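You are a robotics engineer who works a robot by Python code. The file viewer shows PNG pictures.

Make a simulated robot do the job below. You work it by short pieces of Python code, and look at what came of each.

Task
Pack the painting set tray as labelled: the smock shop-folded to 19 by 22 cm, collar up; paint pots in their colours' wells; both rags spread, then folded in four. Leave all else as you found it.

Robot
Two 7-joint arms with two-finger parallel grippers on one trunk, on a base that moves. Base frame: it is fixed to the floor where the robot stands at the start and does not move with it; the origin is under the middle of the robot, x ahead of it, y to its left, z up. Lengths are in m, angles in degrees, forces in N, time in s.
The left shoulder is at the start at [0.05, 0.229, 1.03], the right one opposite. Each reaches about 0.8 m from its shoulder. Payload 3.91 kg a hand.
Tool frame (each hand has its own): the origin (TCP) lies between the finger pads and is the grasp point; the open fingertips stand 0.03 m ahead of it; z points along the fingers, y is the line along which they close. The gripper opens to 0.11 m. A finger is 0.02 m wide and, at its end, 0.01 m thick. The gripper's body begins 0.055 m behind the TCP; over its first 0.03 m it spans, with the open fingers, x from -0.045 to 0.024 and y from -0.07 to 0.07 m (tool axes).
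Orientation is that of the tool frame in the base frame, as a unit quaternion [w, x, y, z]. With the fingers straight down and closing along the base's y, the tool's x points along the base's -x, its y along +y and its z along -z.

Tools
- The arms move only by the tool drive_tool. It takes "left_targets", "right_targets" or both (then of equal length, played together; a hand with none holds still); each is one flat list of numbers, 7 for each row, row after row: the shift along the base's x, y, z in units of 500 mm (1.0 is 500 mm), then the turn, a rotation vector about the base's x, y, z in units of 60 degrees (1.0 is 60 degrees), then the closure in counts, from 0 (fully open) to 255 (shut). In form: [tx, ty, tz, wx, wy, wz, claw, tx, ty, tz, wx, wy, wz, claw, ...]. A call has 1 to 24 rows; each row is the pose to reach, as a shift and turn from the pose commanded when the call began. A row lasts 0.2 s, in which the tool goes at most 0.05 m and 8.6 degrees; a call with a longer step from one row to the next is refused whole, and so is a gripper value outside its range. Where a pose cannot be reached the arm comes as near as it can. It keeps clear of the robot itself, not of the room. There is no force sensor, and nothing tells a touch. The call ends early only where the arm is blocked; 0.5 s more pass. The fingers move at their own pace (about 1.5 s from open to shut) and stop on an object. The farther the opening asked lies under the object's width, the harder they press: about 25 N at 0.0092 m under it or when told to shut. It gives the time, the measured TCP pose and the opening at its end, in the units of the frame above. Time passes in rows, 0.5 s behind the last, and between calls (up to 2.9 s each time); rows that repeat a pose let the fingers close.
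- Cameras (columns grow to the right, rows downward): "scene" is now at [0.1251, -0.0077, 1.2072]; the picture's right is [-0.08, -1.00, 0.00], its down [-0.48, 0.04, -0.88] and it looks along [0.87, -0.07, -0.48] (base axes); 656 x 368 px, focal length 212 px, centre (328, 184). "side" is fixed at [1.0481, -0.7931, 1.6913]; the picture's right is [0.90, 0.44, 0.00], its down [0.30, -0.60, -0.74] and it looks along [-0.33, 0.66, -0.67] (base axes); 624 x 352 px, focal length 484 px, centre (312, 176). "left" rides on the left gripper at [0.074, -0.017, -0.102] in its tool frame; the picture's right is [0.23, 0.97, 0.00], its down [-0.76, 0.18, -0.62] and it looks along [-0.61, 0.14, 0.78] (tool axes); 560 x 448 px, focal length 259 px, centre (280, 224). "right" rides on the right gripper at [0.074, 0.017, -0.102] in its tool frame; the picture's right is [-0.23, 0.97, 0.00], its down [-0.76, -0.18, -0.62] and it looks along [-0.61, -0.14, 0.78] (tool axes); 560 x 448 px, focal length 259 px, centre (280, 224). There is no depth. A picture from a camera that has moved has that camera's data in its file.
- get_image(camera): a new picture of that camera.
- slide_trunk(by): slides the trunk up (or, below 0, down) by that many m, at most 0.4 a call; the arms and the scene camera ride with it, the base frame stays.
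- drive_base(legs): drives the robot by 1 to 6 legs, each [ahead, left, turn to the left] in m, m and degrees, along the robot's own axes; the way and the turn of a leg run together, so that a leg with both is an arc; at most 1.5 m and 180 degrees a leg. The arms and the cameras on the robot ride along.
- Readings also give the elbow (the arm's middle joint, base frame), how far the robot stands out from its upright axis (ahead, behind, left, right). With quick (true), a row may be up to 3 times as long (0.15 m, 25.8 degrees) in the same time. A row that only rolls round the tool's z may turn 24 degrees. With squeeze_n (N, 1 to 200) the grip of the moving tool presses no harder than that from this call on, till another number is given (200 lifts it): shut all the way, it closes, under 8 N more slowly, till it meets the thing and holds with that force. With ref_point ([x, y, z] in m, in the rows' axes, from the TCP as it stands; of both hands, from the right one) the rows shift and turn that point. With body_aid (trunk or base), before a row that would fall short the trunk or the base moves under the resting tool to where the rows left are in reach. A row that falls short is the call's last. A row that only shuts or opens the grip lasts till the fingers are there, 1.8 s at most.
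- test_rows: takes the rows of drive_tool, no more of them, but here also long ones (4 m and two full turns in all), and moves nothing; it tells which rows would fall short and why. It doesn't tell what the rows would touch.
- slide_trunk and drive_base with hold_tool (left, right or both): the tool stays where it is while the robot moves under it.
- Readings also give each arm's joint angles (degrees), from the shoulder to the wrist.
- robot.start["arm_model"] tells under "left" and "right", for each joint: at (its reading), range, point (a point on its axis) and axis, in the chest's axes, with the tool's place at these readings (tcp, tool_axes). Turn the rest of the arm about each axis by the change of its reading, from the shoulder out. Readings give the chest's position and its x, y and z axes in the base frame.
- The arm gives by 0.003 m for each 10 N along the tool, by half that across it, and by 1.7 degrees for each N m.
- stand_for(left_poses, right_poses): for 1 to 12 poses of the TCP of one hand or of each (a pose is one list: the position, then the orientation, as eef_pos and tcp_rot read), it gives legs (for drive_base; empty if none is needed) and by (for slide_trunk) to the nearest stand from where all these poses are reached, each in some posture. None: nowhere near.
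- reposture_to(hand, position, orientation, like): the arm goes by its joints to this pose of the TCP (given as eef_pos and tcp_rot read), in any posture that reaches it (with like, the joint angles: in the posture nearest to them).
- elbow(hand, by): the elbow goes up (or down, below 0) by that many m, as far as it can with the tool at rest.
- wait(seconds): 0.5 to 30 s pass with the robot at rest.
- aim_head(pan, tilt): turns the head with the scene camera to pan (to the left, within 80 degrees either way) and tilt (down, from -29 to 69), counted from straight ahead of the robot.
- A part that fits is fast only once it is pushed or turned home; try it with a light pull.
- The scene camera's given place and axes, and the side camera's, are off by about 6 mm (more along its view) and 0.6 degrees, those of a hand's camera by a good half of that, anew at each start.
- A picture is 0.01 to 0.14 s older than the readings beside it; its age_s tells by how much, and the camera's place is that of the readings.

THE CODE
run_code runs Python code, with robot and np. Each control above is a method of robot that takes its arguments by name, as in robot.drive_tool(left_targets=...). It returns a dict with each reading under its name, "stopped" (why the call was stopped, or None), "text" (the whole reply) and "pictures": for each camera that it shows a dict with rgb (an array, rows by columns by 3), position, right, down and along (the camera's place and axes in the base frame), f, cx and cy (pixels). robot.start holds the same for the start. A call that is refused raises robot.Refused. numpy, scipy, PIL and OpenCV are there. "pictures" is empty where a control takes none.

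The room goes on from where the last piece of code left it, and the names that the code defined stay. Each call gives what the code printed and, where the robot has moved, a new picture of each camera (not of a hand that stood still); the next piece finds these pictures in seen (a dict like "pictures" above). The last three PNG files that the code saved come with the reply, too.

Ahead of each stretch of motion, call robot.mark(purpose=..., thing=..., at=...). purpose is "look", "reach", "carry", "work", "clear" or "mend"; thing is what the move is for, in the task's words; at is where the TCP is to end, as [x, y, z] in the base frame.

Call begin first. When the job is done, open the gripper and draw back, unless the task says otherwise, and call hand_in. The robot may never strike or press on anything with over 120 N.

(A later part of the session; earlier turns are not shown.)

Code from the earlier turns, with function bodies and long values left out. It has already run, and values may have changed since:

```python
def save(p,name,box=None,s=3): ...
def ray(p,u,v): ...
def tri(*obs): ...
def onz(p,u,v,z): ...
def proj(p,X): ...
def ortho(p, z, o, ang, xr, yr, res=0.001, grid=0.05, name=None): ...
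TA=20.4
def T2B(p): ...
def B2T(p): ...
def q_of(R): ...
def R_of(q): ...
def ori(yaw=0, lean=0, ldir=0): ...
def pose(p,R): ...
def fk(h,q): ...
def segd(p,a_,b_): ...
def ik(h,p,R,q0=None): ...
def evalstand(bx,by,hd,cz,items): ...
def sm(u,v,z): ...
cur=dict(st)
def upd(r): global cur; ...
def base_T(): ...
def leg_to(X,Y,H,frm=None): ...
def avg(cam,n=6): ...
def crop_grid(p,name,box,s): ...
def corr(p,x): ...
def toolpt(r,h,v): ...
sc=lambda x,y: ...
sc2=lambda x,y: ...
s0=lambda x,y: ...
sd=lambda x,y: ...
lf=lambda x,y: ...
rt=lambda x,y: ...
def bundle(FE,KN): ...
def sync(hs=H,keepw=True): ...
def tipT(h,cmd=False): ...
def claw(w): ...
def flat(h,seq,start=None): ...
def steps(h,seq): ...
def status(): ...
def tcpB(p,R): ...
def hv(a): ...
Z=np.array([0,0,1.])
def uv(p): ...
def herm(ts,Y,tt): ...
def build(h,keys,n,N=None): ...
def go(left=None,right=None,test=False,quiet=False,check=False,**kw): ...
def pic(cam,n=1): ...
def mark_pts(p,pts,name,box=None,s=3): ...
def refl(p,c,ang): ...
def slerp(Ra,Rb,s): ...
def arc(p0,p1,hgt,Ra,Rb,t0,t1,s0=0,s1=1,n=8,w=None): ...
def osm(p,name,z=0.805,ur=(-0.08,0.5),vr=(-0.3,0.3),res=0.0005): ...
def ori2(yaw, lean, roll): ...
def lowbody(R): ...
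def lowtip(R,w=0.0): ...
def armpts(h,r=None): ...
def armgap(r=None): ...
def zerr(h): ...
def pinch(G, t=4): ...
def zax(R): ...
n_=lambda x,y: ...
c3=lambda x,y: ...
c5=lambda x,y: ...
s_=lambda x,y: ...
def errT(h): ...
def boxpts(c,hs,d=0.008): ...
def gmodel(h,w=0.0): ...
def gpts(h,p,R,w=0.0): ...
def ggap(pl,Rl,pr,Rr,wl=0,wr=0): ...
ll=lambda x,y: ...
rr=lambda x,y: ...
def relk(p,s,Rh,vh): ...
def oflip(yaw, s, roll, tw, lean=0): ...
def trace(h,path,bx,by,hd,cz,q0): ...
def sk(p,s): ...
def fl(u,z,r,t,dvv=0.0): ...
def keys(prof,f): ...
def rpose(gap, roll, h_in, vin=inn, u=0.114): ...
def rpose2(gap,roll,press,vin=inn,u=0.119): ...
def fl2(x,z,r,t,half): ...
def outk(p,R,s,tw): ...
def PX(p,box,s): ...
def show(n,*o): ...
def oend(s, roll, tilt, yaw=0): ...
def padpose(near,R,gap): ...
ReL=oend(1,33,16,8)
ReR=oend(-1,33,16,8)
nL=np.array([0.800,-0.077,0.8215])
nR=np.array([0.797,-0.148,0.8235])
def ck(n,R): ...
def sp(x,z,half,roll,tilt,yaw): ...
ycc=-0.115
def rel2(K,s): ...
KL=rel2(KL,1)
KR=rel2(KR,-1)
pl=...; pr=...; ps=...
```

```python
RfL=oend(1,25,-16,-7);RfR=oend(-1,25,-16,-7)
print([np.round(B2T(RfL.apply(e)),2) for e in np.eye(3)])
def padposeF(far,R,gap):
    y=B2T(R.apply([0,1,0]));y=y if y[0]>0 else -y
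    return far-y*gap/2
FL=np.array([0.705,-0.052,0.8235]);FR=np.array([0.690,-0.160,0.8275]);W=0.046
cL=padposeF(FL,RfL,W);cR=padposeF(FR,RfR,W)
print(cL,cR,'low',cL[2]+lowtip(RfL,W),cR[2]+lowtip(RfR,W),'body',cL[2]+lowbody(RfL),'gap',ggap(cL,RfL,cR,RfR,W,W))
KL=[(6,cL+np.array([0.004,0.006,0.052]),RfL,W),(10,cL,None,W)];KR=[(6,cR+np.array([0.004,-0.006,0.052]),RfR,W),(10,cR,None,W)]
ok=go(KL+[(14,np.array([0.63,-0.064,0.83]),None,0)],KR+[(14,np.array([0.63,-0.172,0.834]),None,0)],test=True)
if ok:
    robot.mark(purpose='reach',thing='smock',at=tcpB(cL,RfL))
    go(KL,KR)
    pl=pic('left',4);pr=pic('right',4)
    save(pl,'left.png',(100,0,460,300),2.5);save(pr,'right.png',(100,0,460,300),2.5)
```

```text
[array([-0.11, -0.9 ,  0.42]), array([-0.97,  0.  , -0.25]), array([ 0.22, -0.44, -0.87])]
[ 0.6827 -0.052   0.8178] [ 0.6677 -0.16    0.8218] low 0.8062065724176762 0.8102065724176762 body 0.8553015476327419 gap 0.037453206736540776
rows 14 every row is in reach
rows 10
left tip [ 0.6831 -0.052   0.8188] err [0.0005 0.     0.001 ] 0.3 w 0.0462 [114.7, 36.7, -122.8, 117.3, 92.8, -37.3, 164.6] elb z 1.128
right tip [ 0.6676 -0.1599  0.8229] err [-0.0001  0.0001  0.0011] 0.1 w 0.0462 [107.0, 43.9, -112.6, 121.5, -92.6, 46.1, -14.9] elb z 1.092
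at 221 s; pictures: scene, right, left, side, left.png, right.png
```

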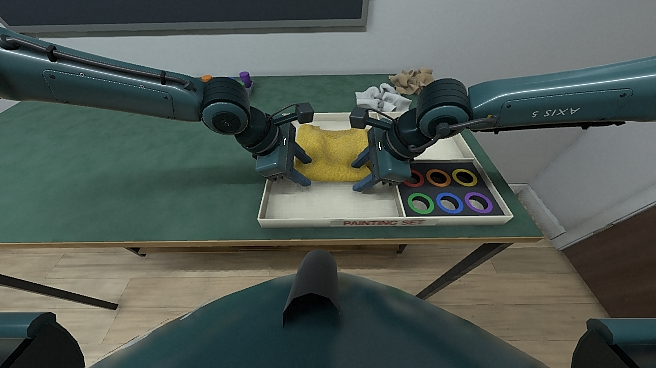

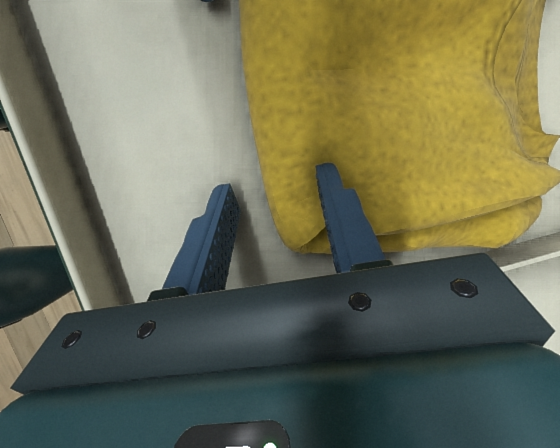

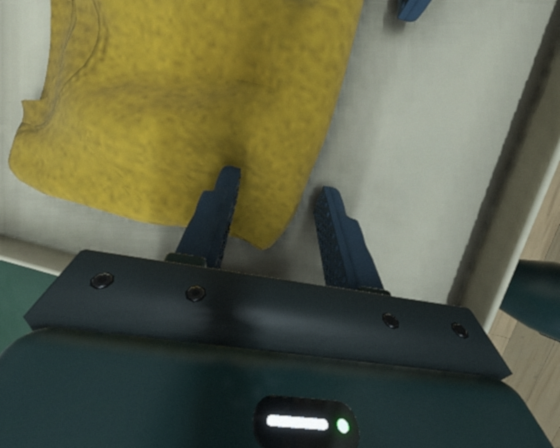

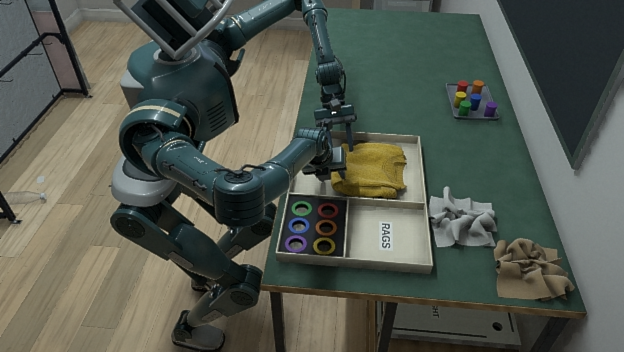

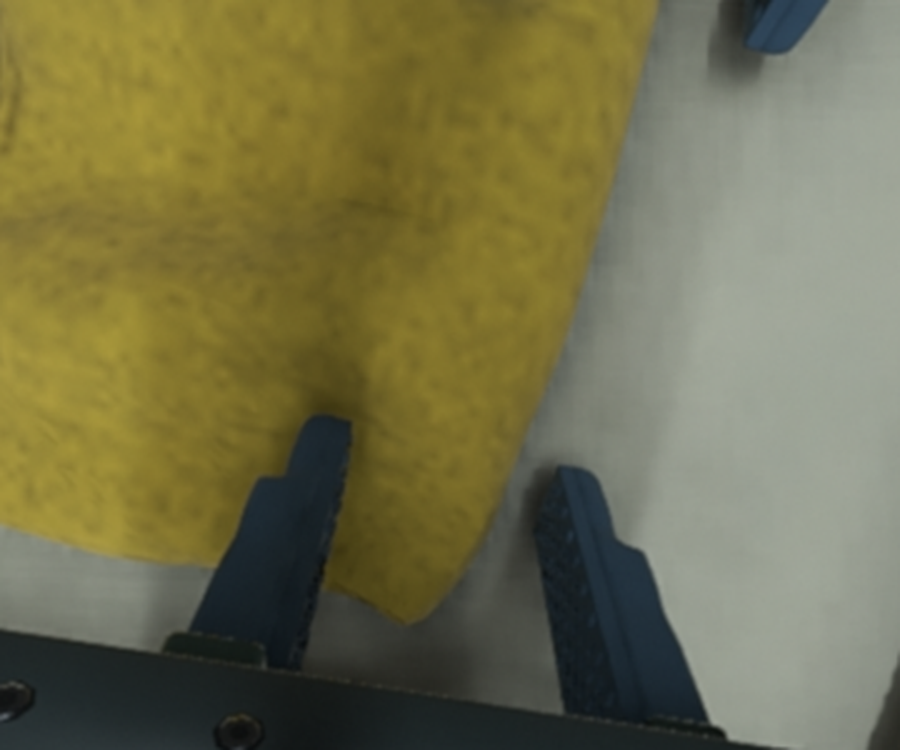

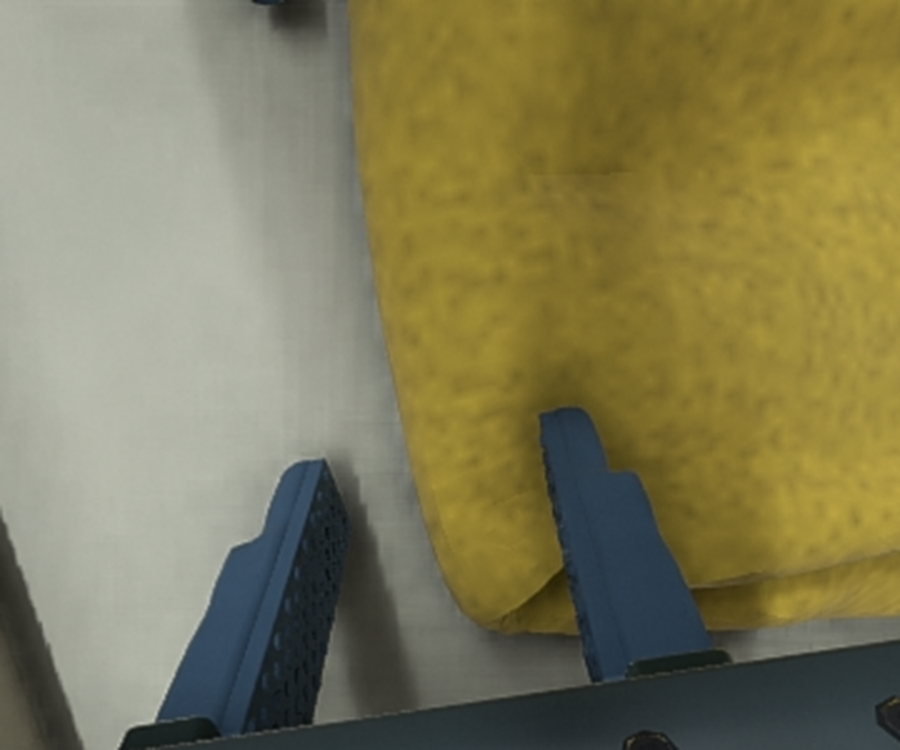

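```python
def ckF(F,R): return [(2,padposeF(F-Z*0.004,R,0.028),None,0.028),(4,padposeF(F-Z*0.005,R,0.008),None,0.0),(5,None,None,0.0)]
go(ckF(FL,RfL),ckF(FR,RfR))
if min(cur['left_grip_width'],cur['right_grip_width'])>0.002:
    dL=np.array([0.631,-0.063,0.823]);dR=np.array([0.631,-0.171,0.827])
    robot.mark(purpose='work',thing='smock',at=tcpB(dL,RfL))
    pL=tipT('left',1);pR=tipT('right',1)
    go([(2,pL+np.array([-0.008,-0.002,0.006]),None,0),(8,dL,oend(1,25,-14,-7),0)],[(2,pR+np.array([-0.006,-0.002,0.006]),None,0),(8,dR,oend(-1,25,-14,-7),0)],check=True)
ps=pic('scene',8);pd=pic('side',8)
ortho(ps,0.82,(0,0),TA,(0.54,0.92),(-0.26,0.06),0.0004,0.05,'os.png');ortho(pd,0.82,(0,0),TA,(0.54,0.92),(-0.26,0.06),0.0004,0.05,'od.png')
```

```text
rows 5
left tip [ 0.6993 -0.0532  0.8207] err [-0.0017 -0.0012  0.0032] 0.1 w 0.008 [113.3, 36.0, -121.4, 113.5, 95.8, -38.2, 160.1] elb z 1.123
right tip [ 0.6839 -0.1593  0.8238] err [-0.0022  0.0007  0.0023] 0.4 w 0.0067 [106.0, 43.0, -111.7, 117.7, -90.2, 46.1, -19.1] elb z 1.0891
rows 8
left tip [ 0.6323 -0.0634  0.8233] err [ 0.0012 -0.0003  0.0002] 0.3 w 0.0075 [94.6, 43.0, -97.8, 126.2, 80.6, -57.1, 172.3] elb z 1.0469
right tip [ 0.6313 -0.1708  0.8275] err [0.0002 0.     0.0004] 0.3 w 0.0065 [108.9, 48.3, -113.0, 128.6, -92.5, 47.4, -13.4] elb z 1.094
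at 227 s; pictures: scene, right, left, side, os.png, od.png
```

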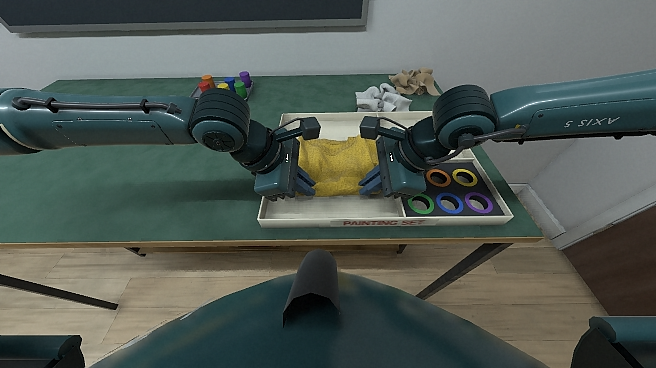

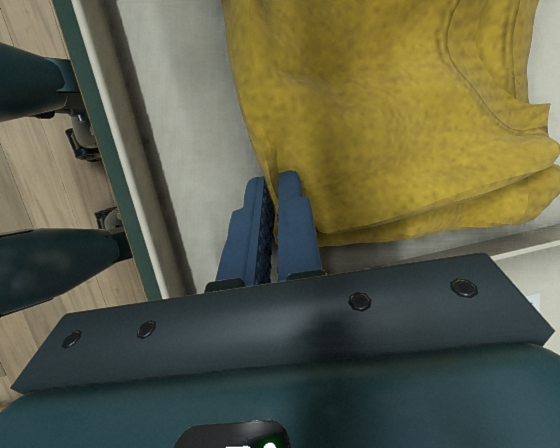

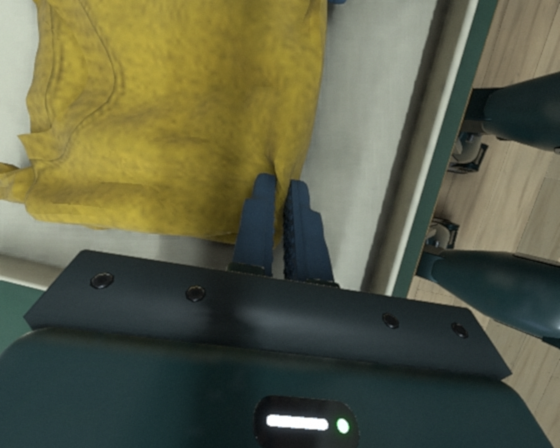

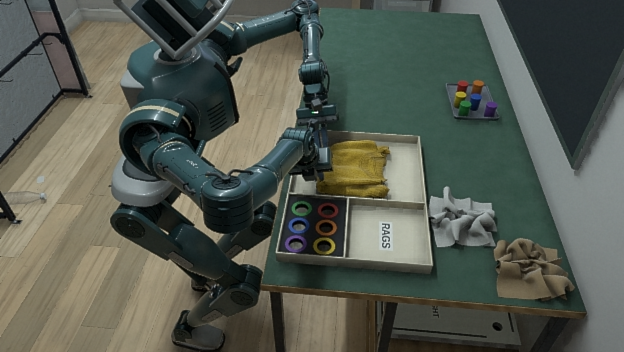

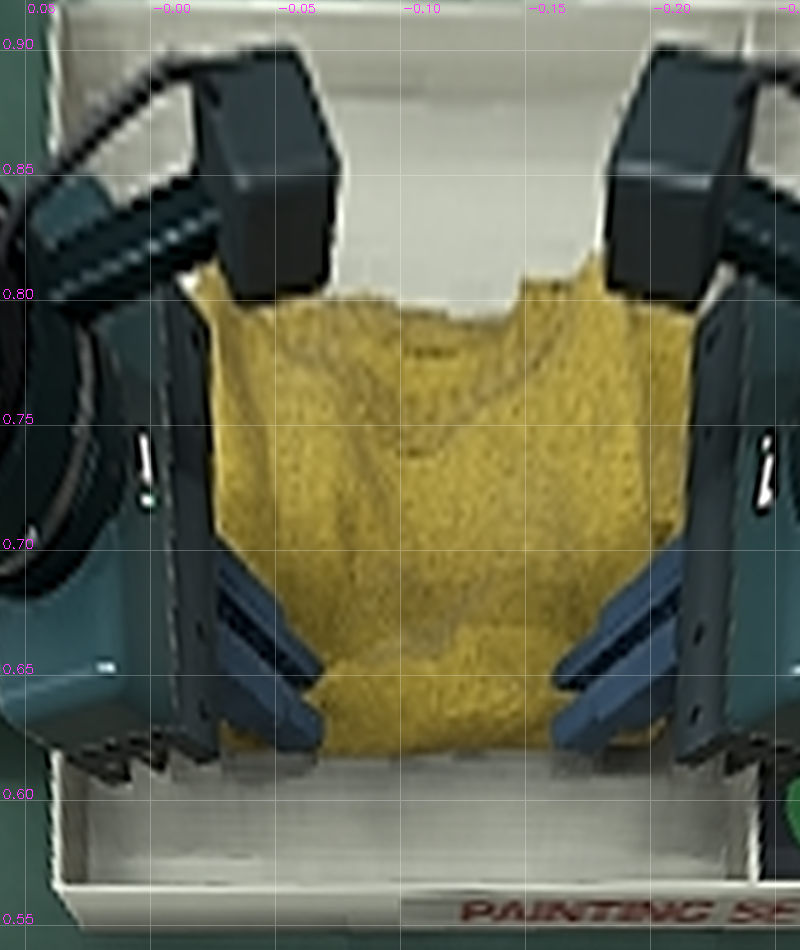

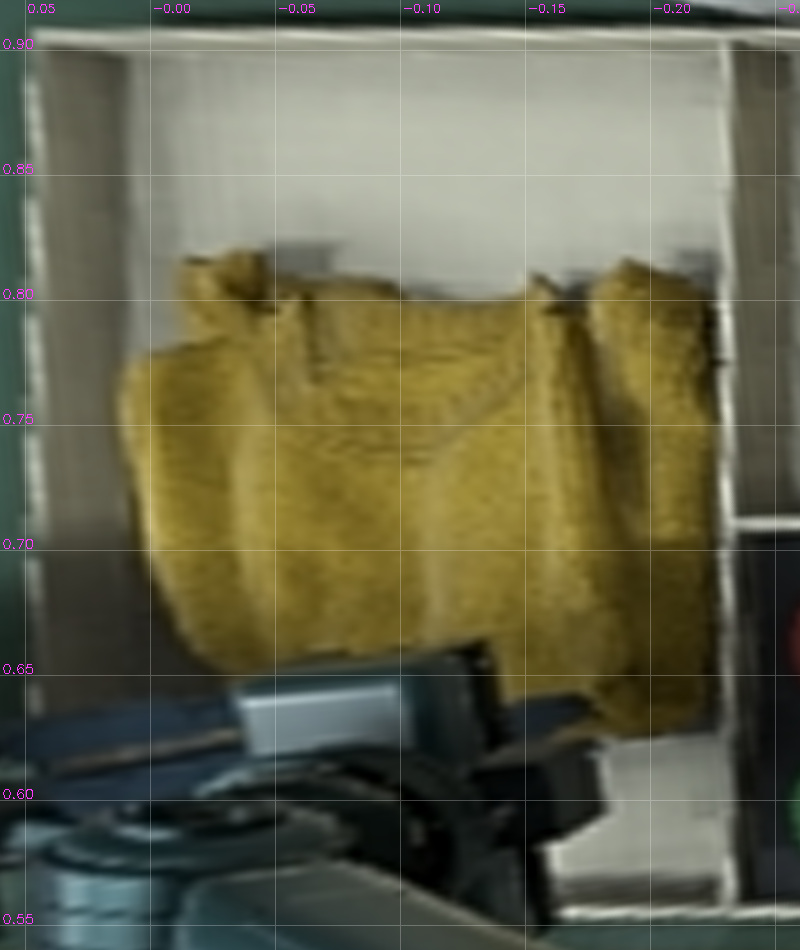

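```python
RhL=oend(1,22,12,8);RhR=oend(-1,22,12,8)
def rk(p,s,hv_,Rh):
    R=oend(s,25,-14,-7)
    return [(3,p+np.array([-0.011,0,0.0]),R,0.032),(6,p+np.array([-0.012,s*0.012,0.04]),oend(s,24,-10,-5),0.036),(12,hv_,Rh,0.042)]
KL=rk(dL,1,np.array([0.785,-0.045,0.885]),RhL);KR=rk(dR,-1,np.array([0.79,-0.175,0.889]),RhR)
print(ggap(KL[-1][1],RhL,KR[-1][1],RhR,.042,.042))
robot.mark(purpose='reach',thing='smock',at=tcpB(np.array([0.79,-0.06,0.82]),RhL))
go(KL,KR,check=True)
pl=pic('left',4);pr=pic('right',4);ps=pic('scene',8)
ortho(ps,0.82,(0,0),TA,(0.56,0.90),(-0.26,0.06),0.0004,0.05,'os.png');ortho(pl,0.82,(0,0),TA,(0.56,0.90),(-0.26,0.06),0.0004,0.05,'ol.png');ortho(pr,0.82,(0,0),TA,(0.56,0.90),(-0.26,0.06),0.0004,0.05,'or.png')
```

```text
0.04411703123729948
rows 12
left tip [ 0.7849 -0.0452  0.8856] err [-0.0001 -0.0002  0.0006] 0.2 w 0.0418 [89.9, 21.9, -78.7, 65.1, 108.3, -90.6, 140.5] elb z 1.034
right tip [ 0.7894 -0.1746  0.8892] err [-0.0005  0.0004  0.0002] 0.2 w 0.042 [102.8, 23.7, -102.6, 64.3, -52.2, 81.7, -47.4] elb z 1.091
at 230 s; pictures: scene, right, left, side, os.png, ol.png, or.png
```

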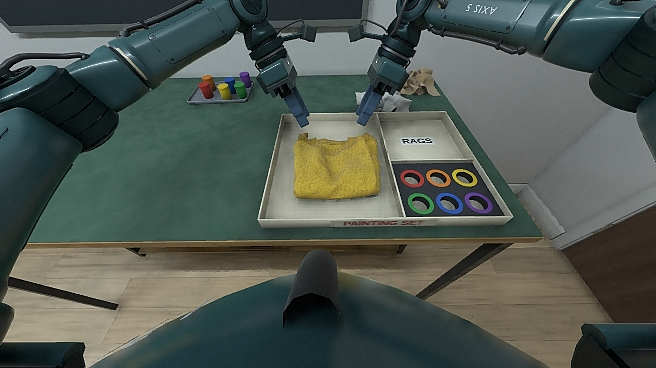

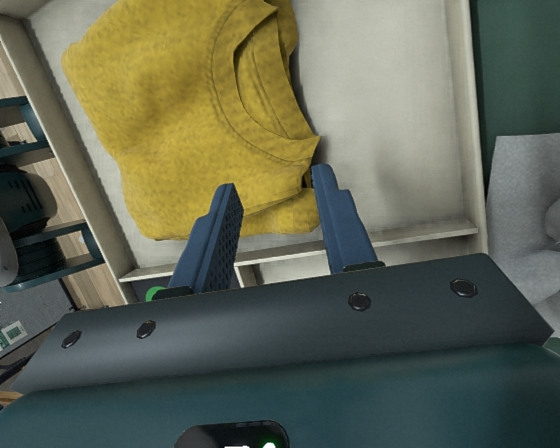

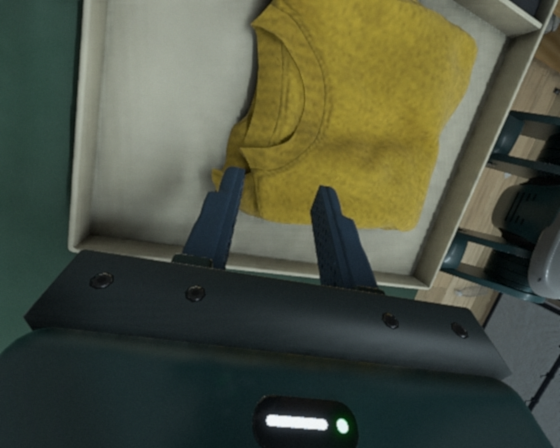

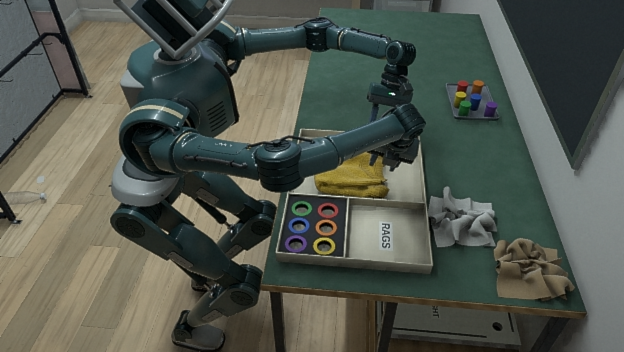

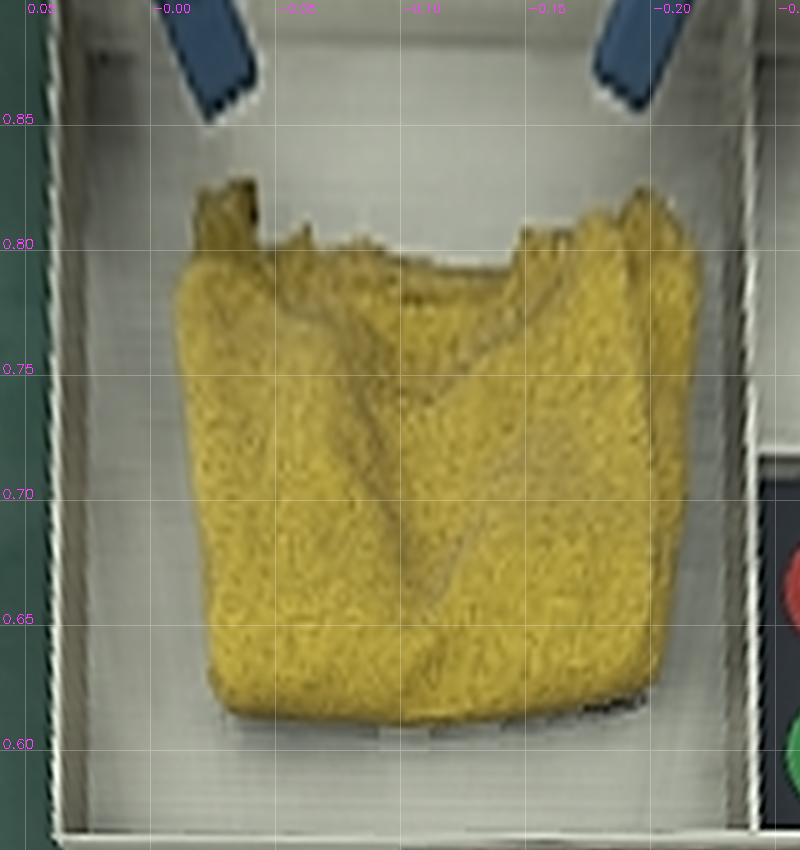

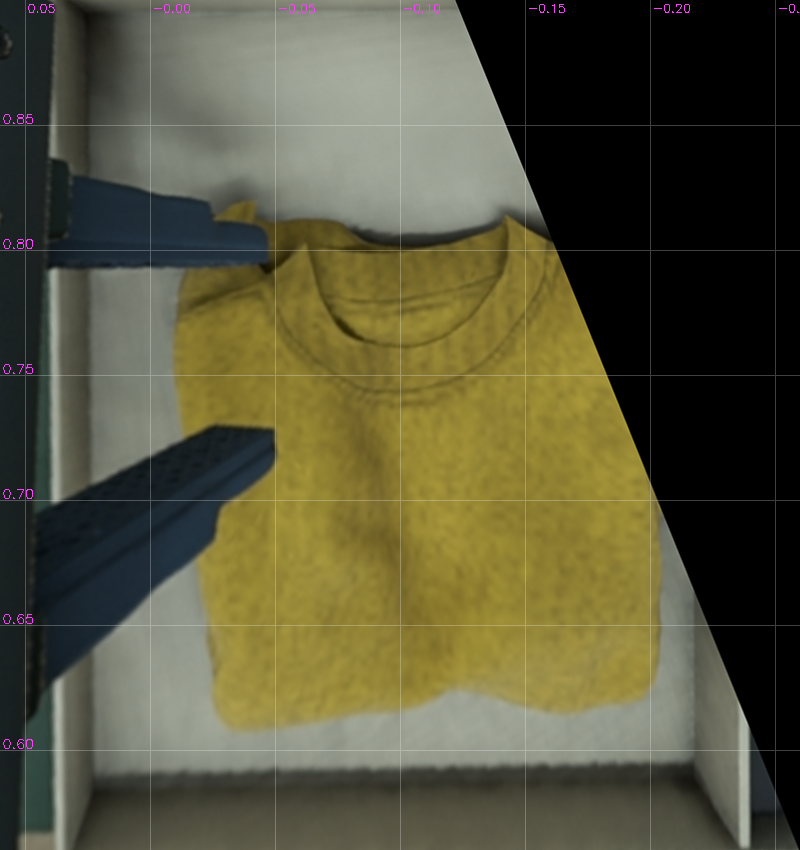

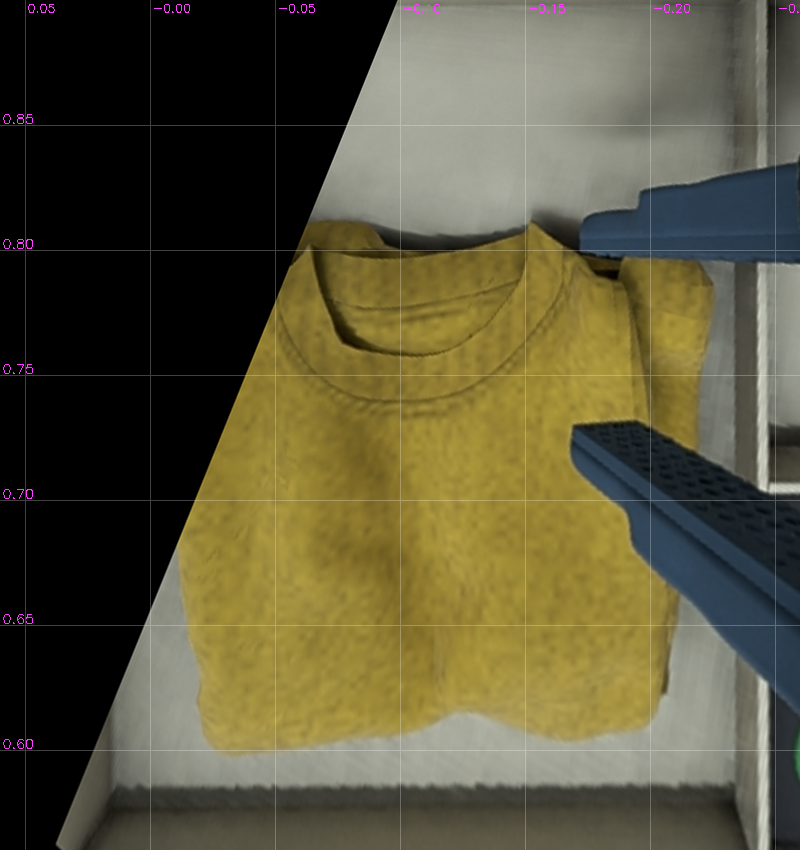

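```python
pl=pic('left',8);pr=pic('right',8);ps=pic('scene',12)
save(pl,'left.png',(190,0,350,240),5);save(pr,'right.png',(190,0,350,240),5);save(ps,'scene.png',(280,120,390,205),10)
```

```text
at 230 s; pictures: left.png, right.png, scene.png
```

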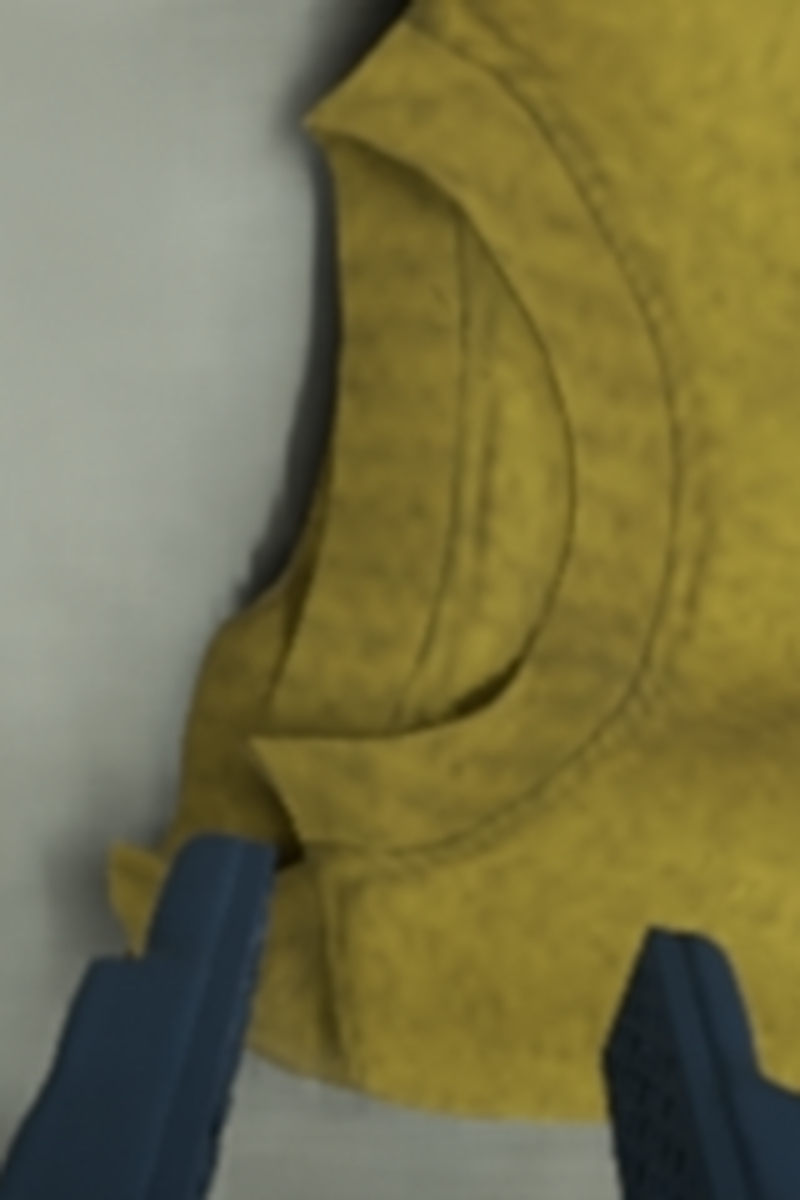

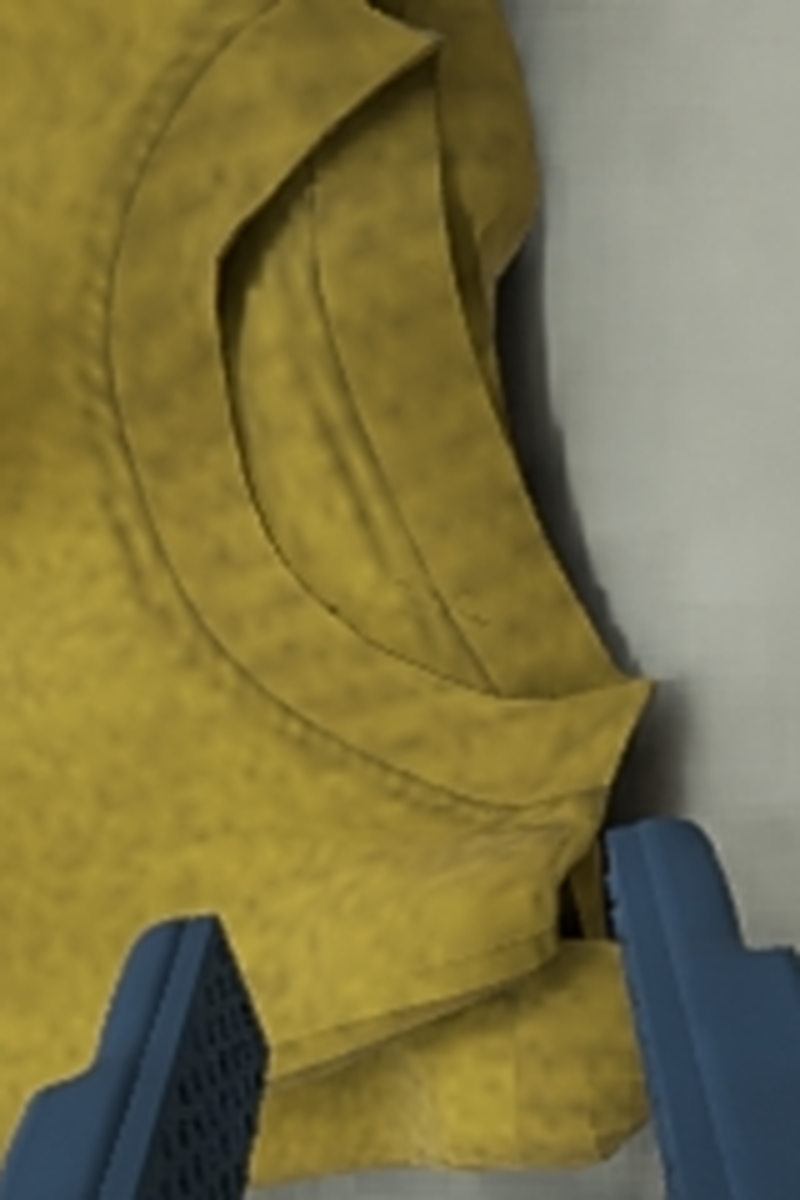

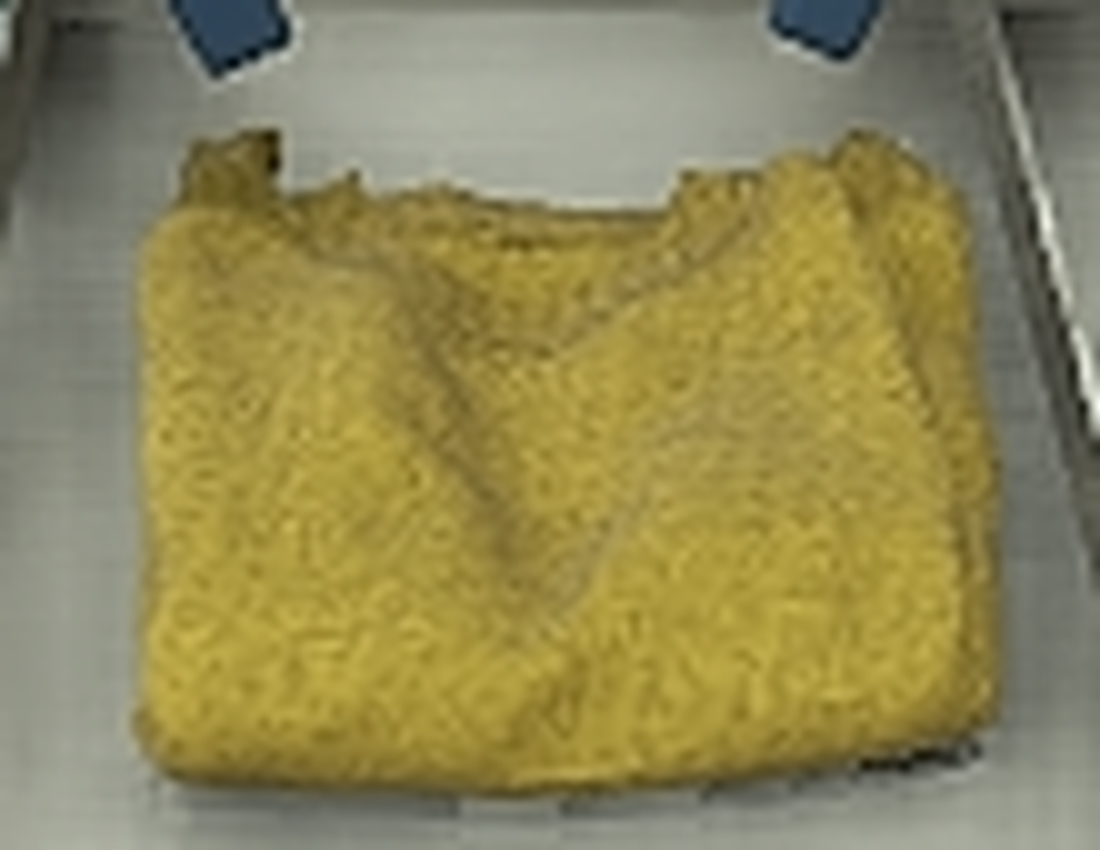

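```python
Lp=PX(pl,(190,0),5);Rp=PX(pr,(190,0),5);Sp=PX(ps,(280,120),10)
show('tip L',Lp(251,740),Rp(440,38));show('tip R',Lp(305,123),Rp(654,681));show('base R',Lp(408,20),Rp(605,790))
show('hem kink',Lp(225,625),Rp(535,225));show('hem kink2',Lp(280,580),Rp(497,275))
show('front band kink',Lp(510,690),Rp(218,258))
show('shoulder L',Lp(352,1070),Sp(165,215));show('base L',Lp(304,845),Sp(290,215));show('hem L tip',Lp(112,846),Sp(275,132));show('shoulder R',Rp(557,950),Sp(815,160))
show('tip L s',Lp(251,740),Sp(352,178));show('tip R s',Rp(654,681),Sp(685,175))
```

```text
tip L [ 0.8021 -0.0624  0.8176] [0.0005, 0.0005]
tip R [ 0.8104 -0.151   0.7986] [0.0018, 0.0018]
base R [ 0.7998 -0.1657  0.8063] [0.0018, 0.0018]
hem kink [ 0.8063 -0.0794  0.7915] [0.0013, 0.0013]
hem kink2 [ 0.8006 -0.0877  0.8034] [0.0012, 0.0012]
front band kink [ 0.7667 -0.08    0.8288] [0.0009, 0.0009]
shoulder L [ 0.7781 -0.0172  0.8337] [0.0005, 0.0005]
base L [ 0.7916 -0.0476  0.8223] [0.0015, 0.0015]
hem L tip [ 0.8202 -0.0416  0.8266] [0.0008, 0.0008]
shoulder R [ 0.7916 -0.1821  0.838 ] [0.0033, 0.0033]
tip L s [ 0.8035 -0.062   0.8245] [0.0004, 0.0004]
tip R s [ 0.8112 -0.1502  0.8178] [0.0016, 0.0016]
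at 230 s; pictures: none, as the robot has not moved
```

```python
ReL=oend(1,25,20,8);ReR=oend(-1,25,17,8)
print([np.round(B2T(ReL.apply(e)),2) for e in np.eye(3)])
nL=np.array([0.779,-0.057,0.8250]);nR=np.array([0.783,-0.160,0.8245])
WL,WR=0.031,0.040
cL=padpose(nL,ReL,WL);cR=padpose(nR,ReR,WR)
print(cL,cR,'low',cL[2]+lowtip(ReL,WL),cR[2]+lowtip(ReR,WR),'gap',ggap(cL,ReL,cR,ReR,WL,WR))
robot.mark(purpose='reach',thing='smock',at=tcpB(cL,ReL))
go([(3,cL+np.array([0.0,0.003,0.028]),ReL,WL),(6,cL,None,WL)],[(3,cR+np.array([0.0,-0.003,0.028]),ReR,WR),(6,cR,None,WR)],check=True)
pl=pic('left',4);pr=pic('right',4)
save(pl,'left.png',(180,70,380,270),4);save(pr,'right.png',(180,70,380,270),4)
```

```text
[array([ 0.13, -0.9 ,  0.42]), array([-0.95,  0.01,  0.31]), array([-0.28, -0.44, -0.85])]
[ 0.7937 -0.0572  0.8202] [ 0.8023 -0.1602  0.8192] low 0.8091073903947753 0.8079774555147627 gap 0.03296038160383184
rows 6
left tip [ 0.7938 -0.0571  0.82  ] err [ 0.0001 -0.0001 -0.0001] 0.3 w 0.0307 [82.7, 14.7, -78.1, 49.6, 109.6, -92.2, 128.7] elb z 0.996
right tip [ 0.8022 -0.1604  0.8207] err [-0.0001 -0.0001  0.0015] 0.2 w 0.0398 [93.0, 18.1, -101.6, 52.5, -51.3, 81.4, -56.3] elb z 1.0431
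at 231 s; pictures: scene, right, left, side, left.png, right.png
```

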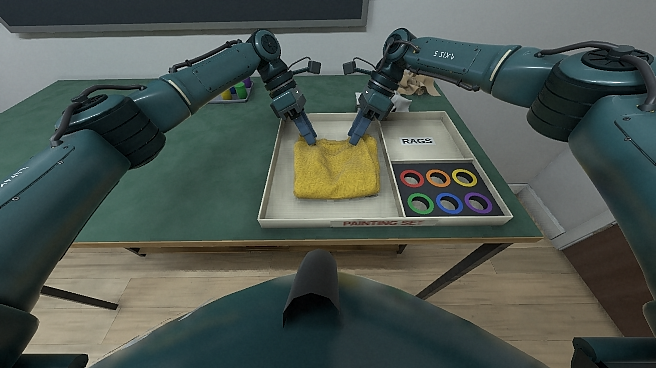

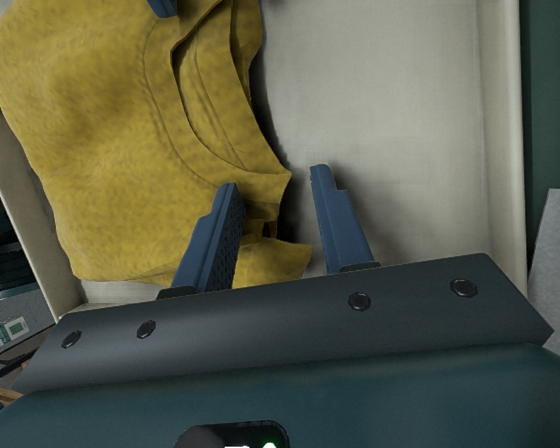

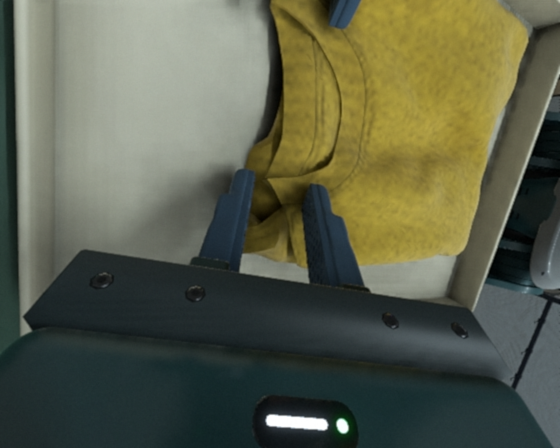

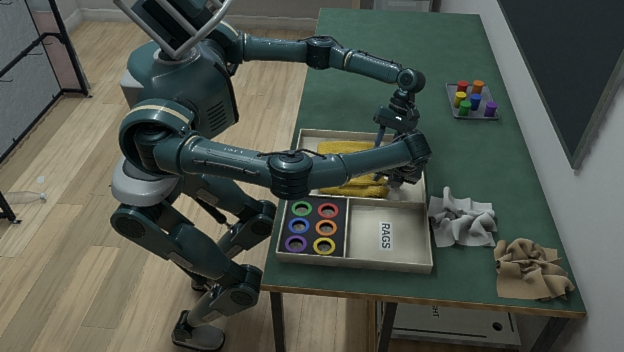

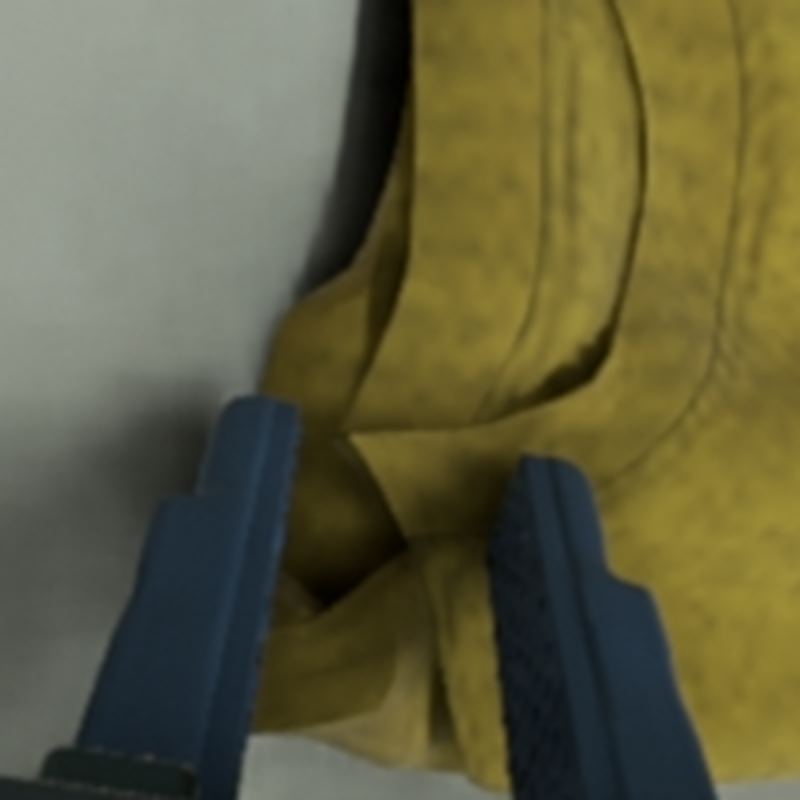

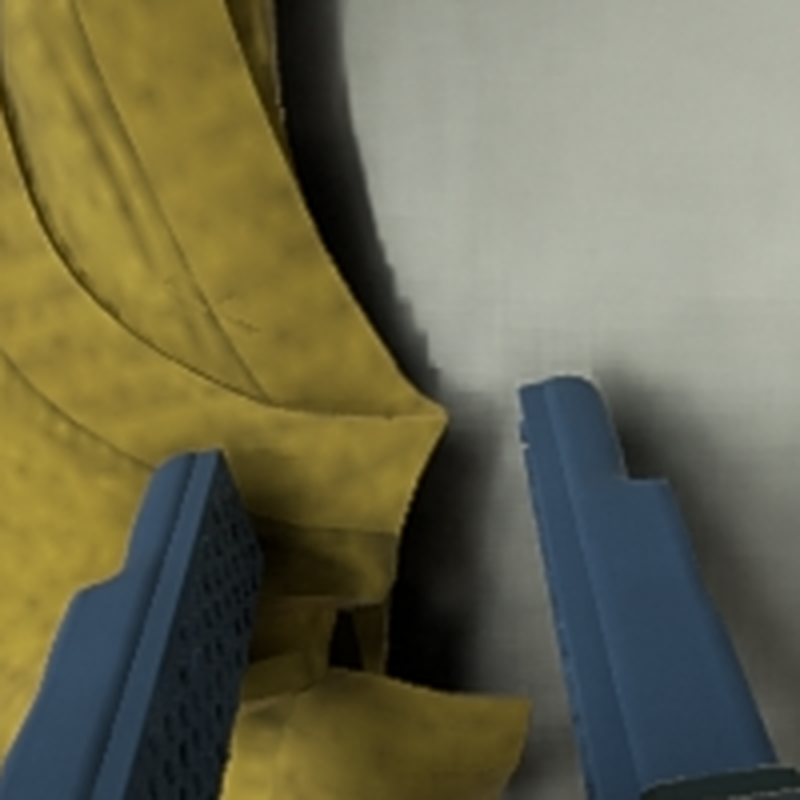

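```python
go([(2,padpose(nL-Z*0.002,ReL,0.015),None,0.015),(3,padpose(nL-Z*0.002,ReL,0.003),None,0.0),(5,None,None,0.0)],ck(nR,ReR))
if min(cur['left_grip_width'],cur['right_grip_width'])>0.0012:
    ycc=-0.121
    KL,KR=keys([(4,0.786,0.853,0.054,22,15,10),(8,0.812,0.866,0.058,20,8,14)],sp)
    robot.mark(purpose='work',thing='smock',at=tcpB(np.array([0.85,ycc+0.058,0.82]),KL[-1][2]))
    go(KL,KR,check=True)
pl=pic('left',4);pr=pic('right',4);ps=pic('scene',8);pd=pic('side',8)
ortho(ps,0.815,(0,0),TA,(0.56,0.90),(-0.26,0.06),0.0004,0.05,'os.png');save(pd,'side.png',(300,120,430,210),8)
```

```text
rows 5
left tip [ 0.7803 -0.0573  0.8222] err [-0.0002 -0.0004 -0.0003] 0.3 w 0.0027 [81.9, 17.9, -77.8, 56.7, 109.5, -90.6, 132.5] elb z 0.9951
right tip [ 0.7842 -0.1602  0.821 ] err [-0.0002 -0.0002 -0.0001] 0.1 w 0.0022 [94.1, 21.8, -102.8, 60.7, -50.8, 78.1, -53.3] elb z 1.0502
rows 8
left tip [ 0.8129 -0.0636  0.8661] err [ 0.0009 -0.0005  0.0001] 0.2 w 0.0025 [90.2, 18.2, -81.7, 62.0, 103.8, -84.7, 146.4] elb z 1.0329
right tip [ 0.8123 -0.179   0.8702] err [ 0.0005 -0.      0.0002] 0.4 w 0.0022 [103.7, 23.0, -106.8, 64.3, -54.4, 75.2, -42.0] elb z 1.0931
at 235 s; pictures: scene, right, left, side, os.png, side.png
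```

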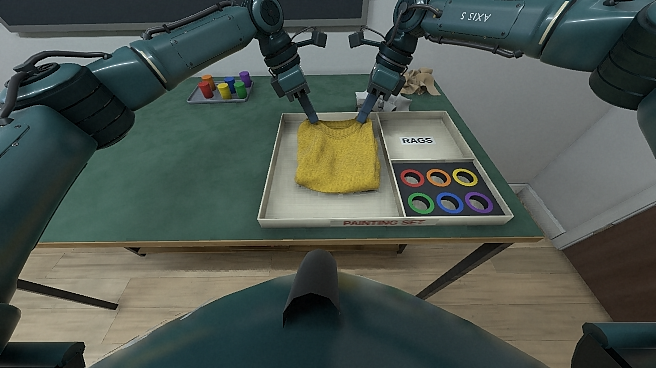

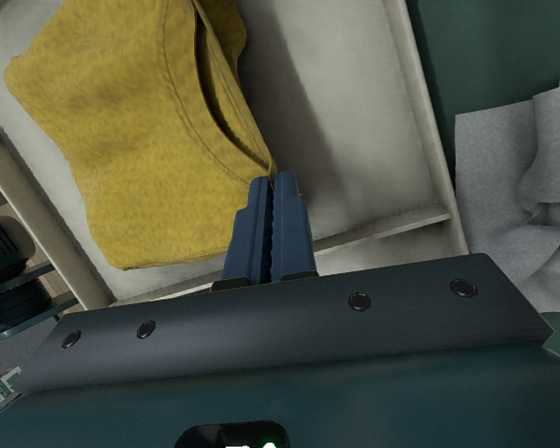

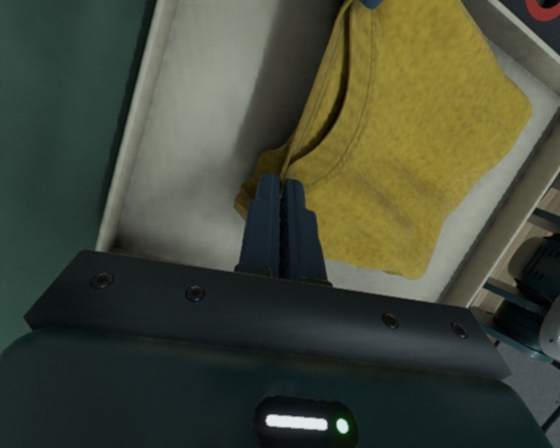

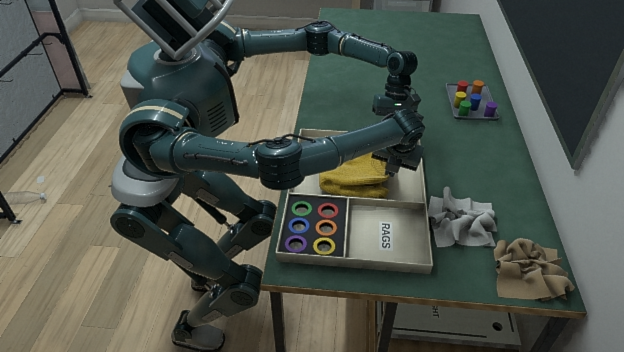

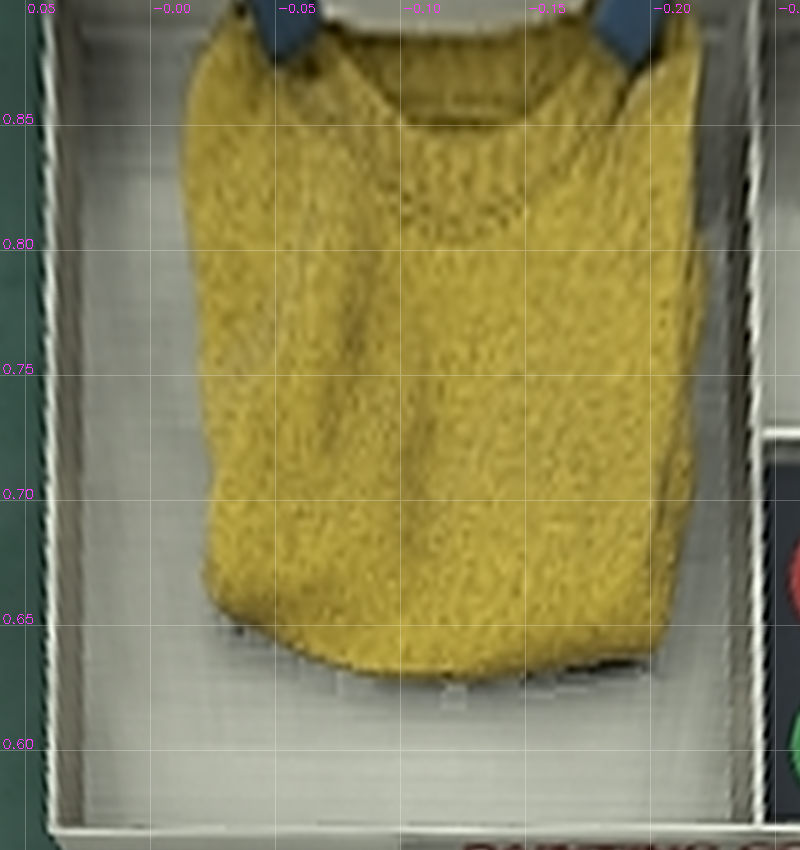

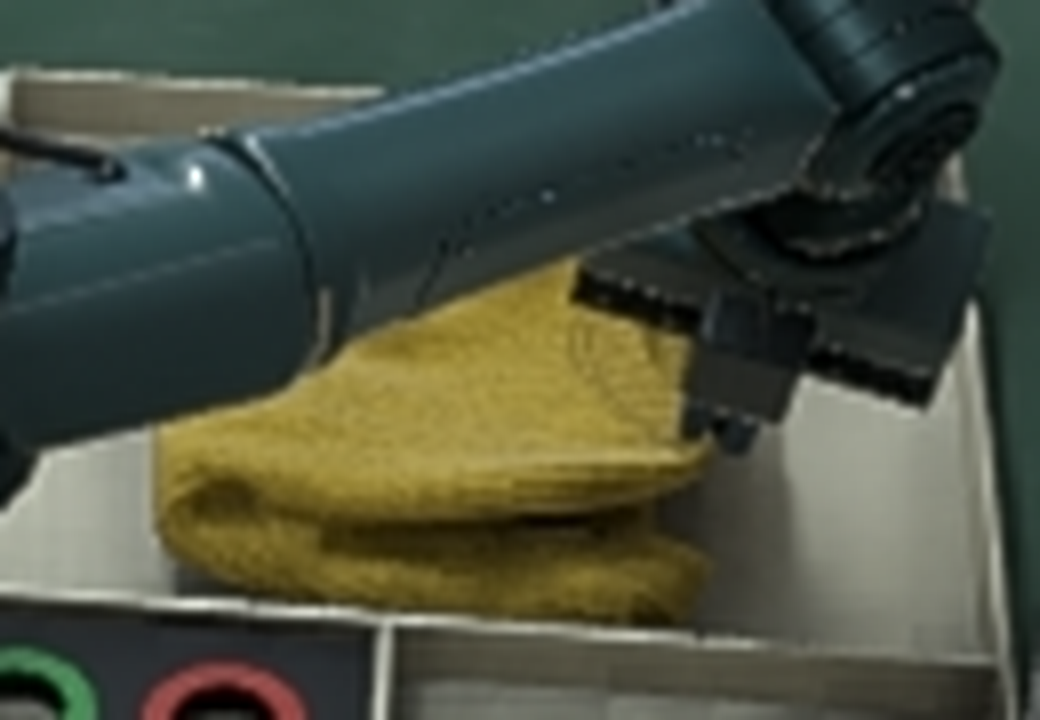

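```python
pl=pic('left',8);pr=pic('right',8);ps=pic('scene',12)
save(pl,'left.png',(210,100,450,290),4.5);save(pr,'right.png',(0,0,280,200),4);save(ps,'scene.png',(280,110,390,205),10)
print(B2T(onz(pl,235,203,0.81)),B2T(onz(pl,235,203,0.83)),B2T(onz(pl,260,153,0.81)))
```

```text
[ 0.8252 -0.0348  0.81  ] [ 0.8279 -0.0395  0.83  ] [ 0.8213 -0.0776  0.81  ]
at 235 s; pictures: left.png, right.png, scene.png
```

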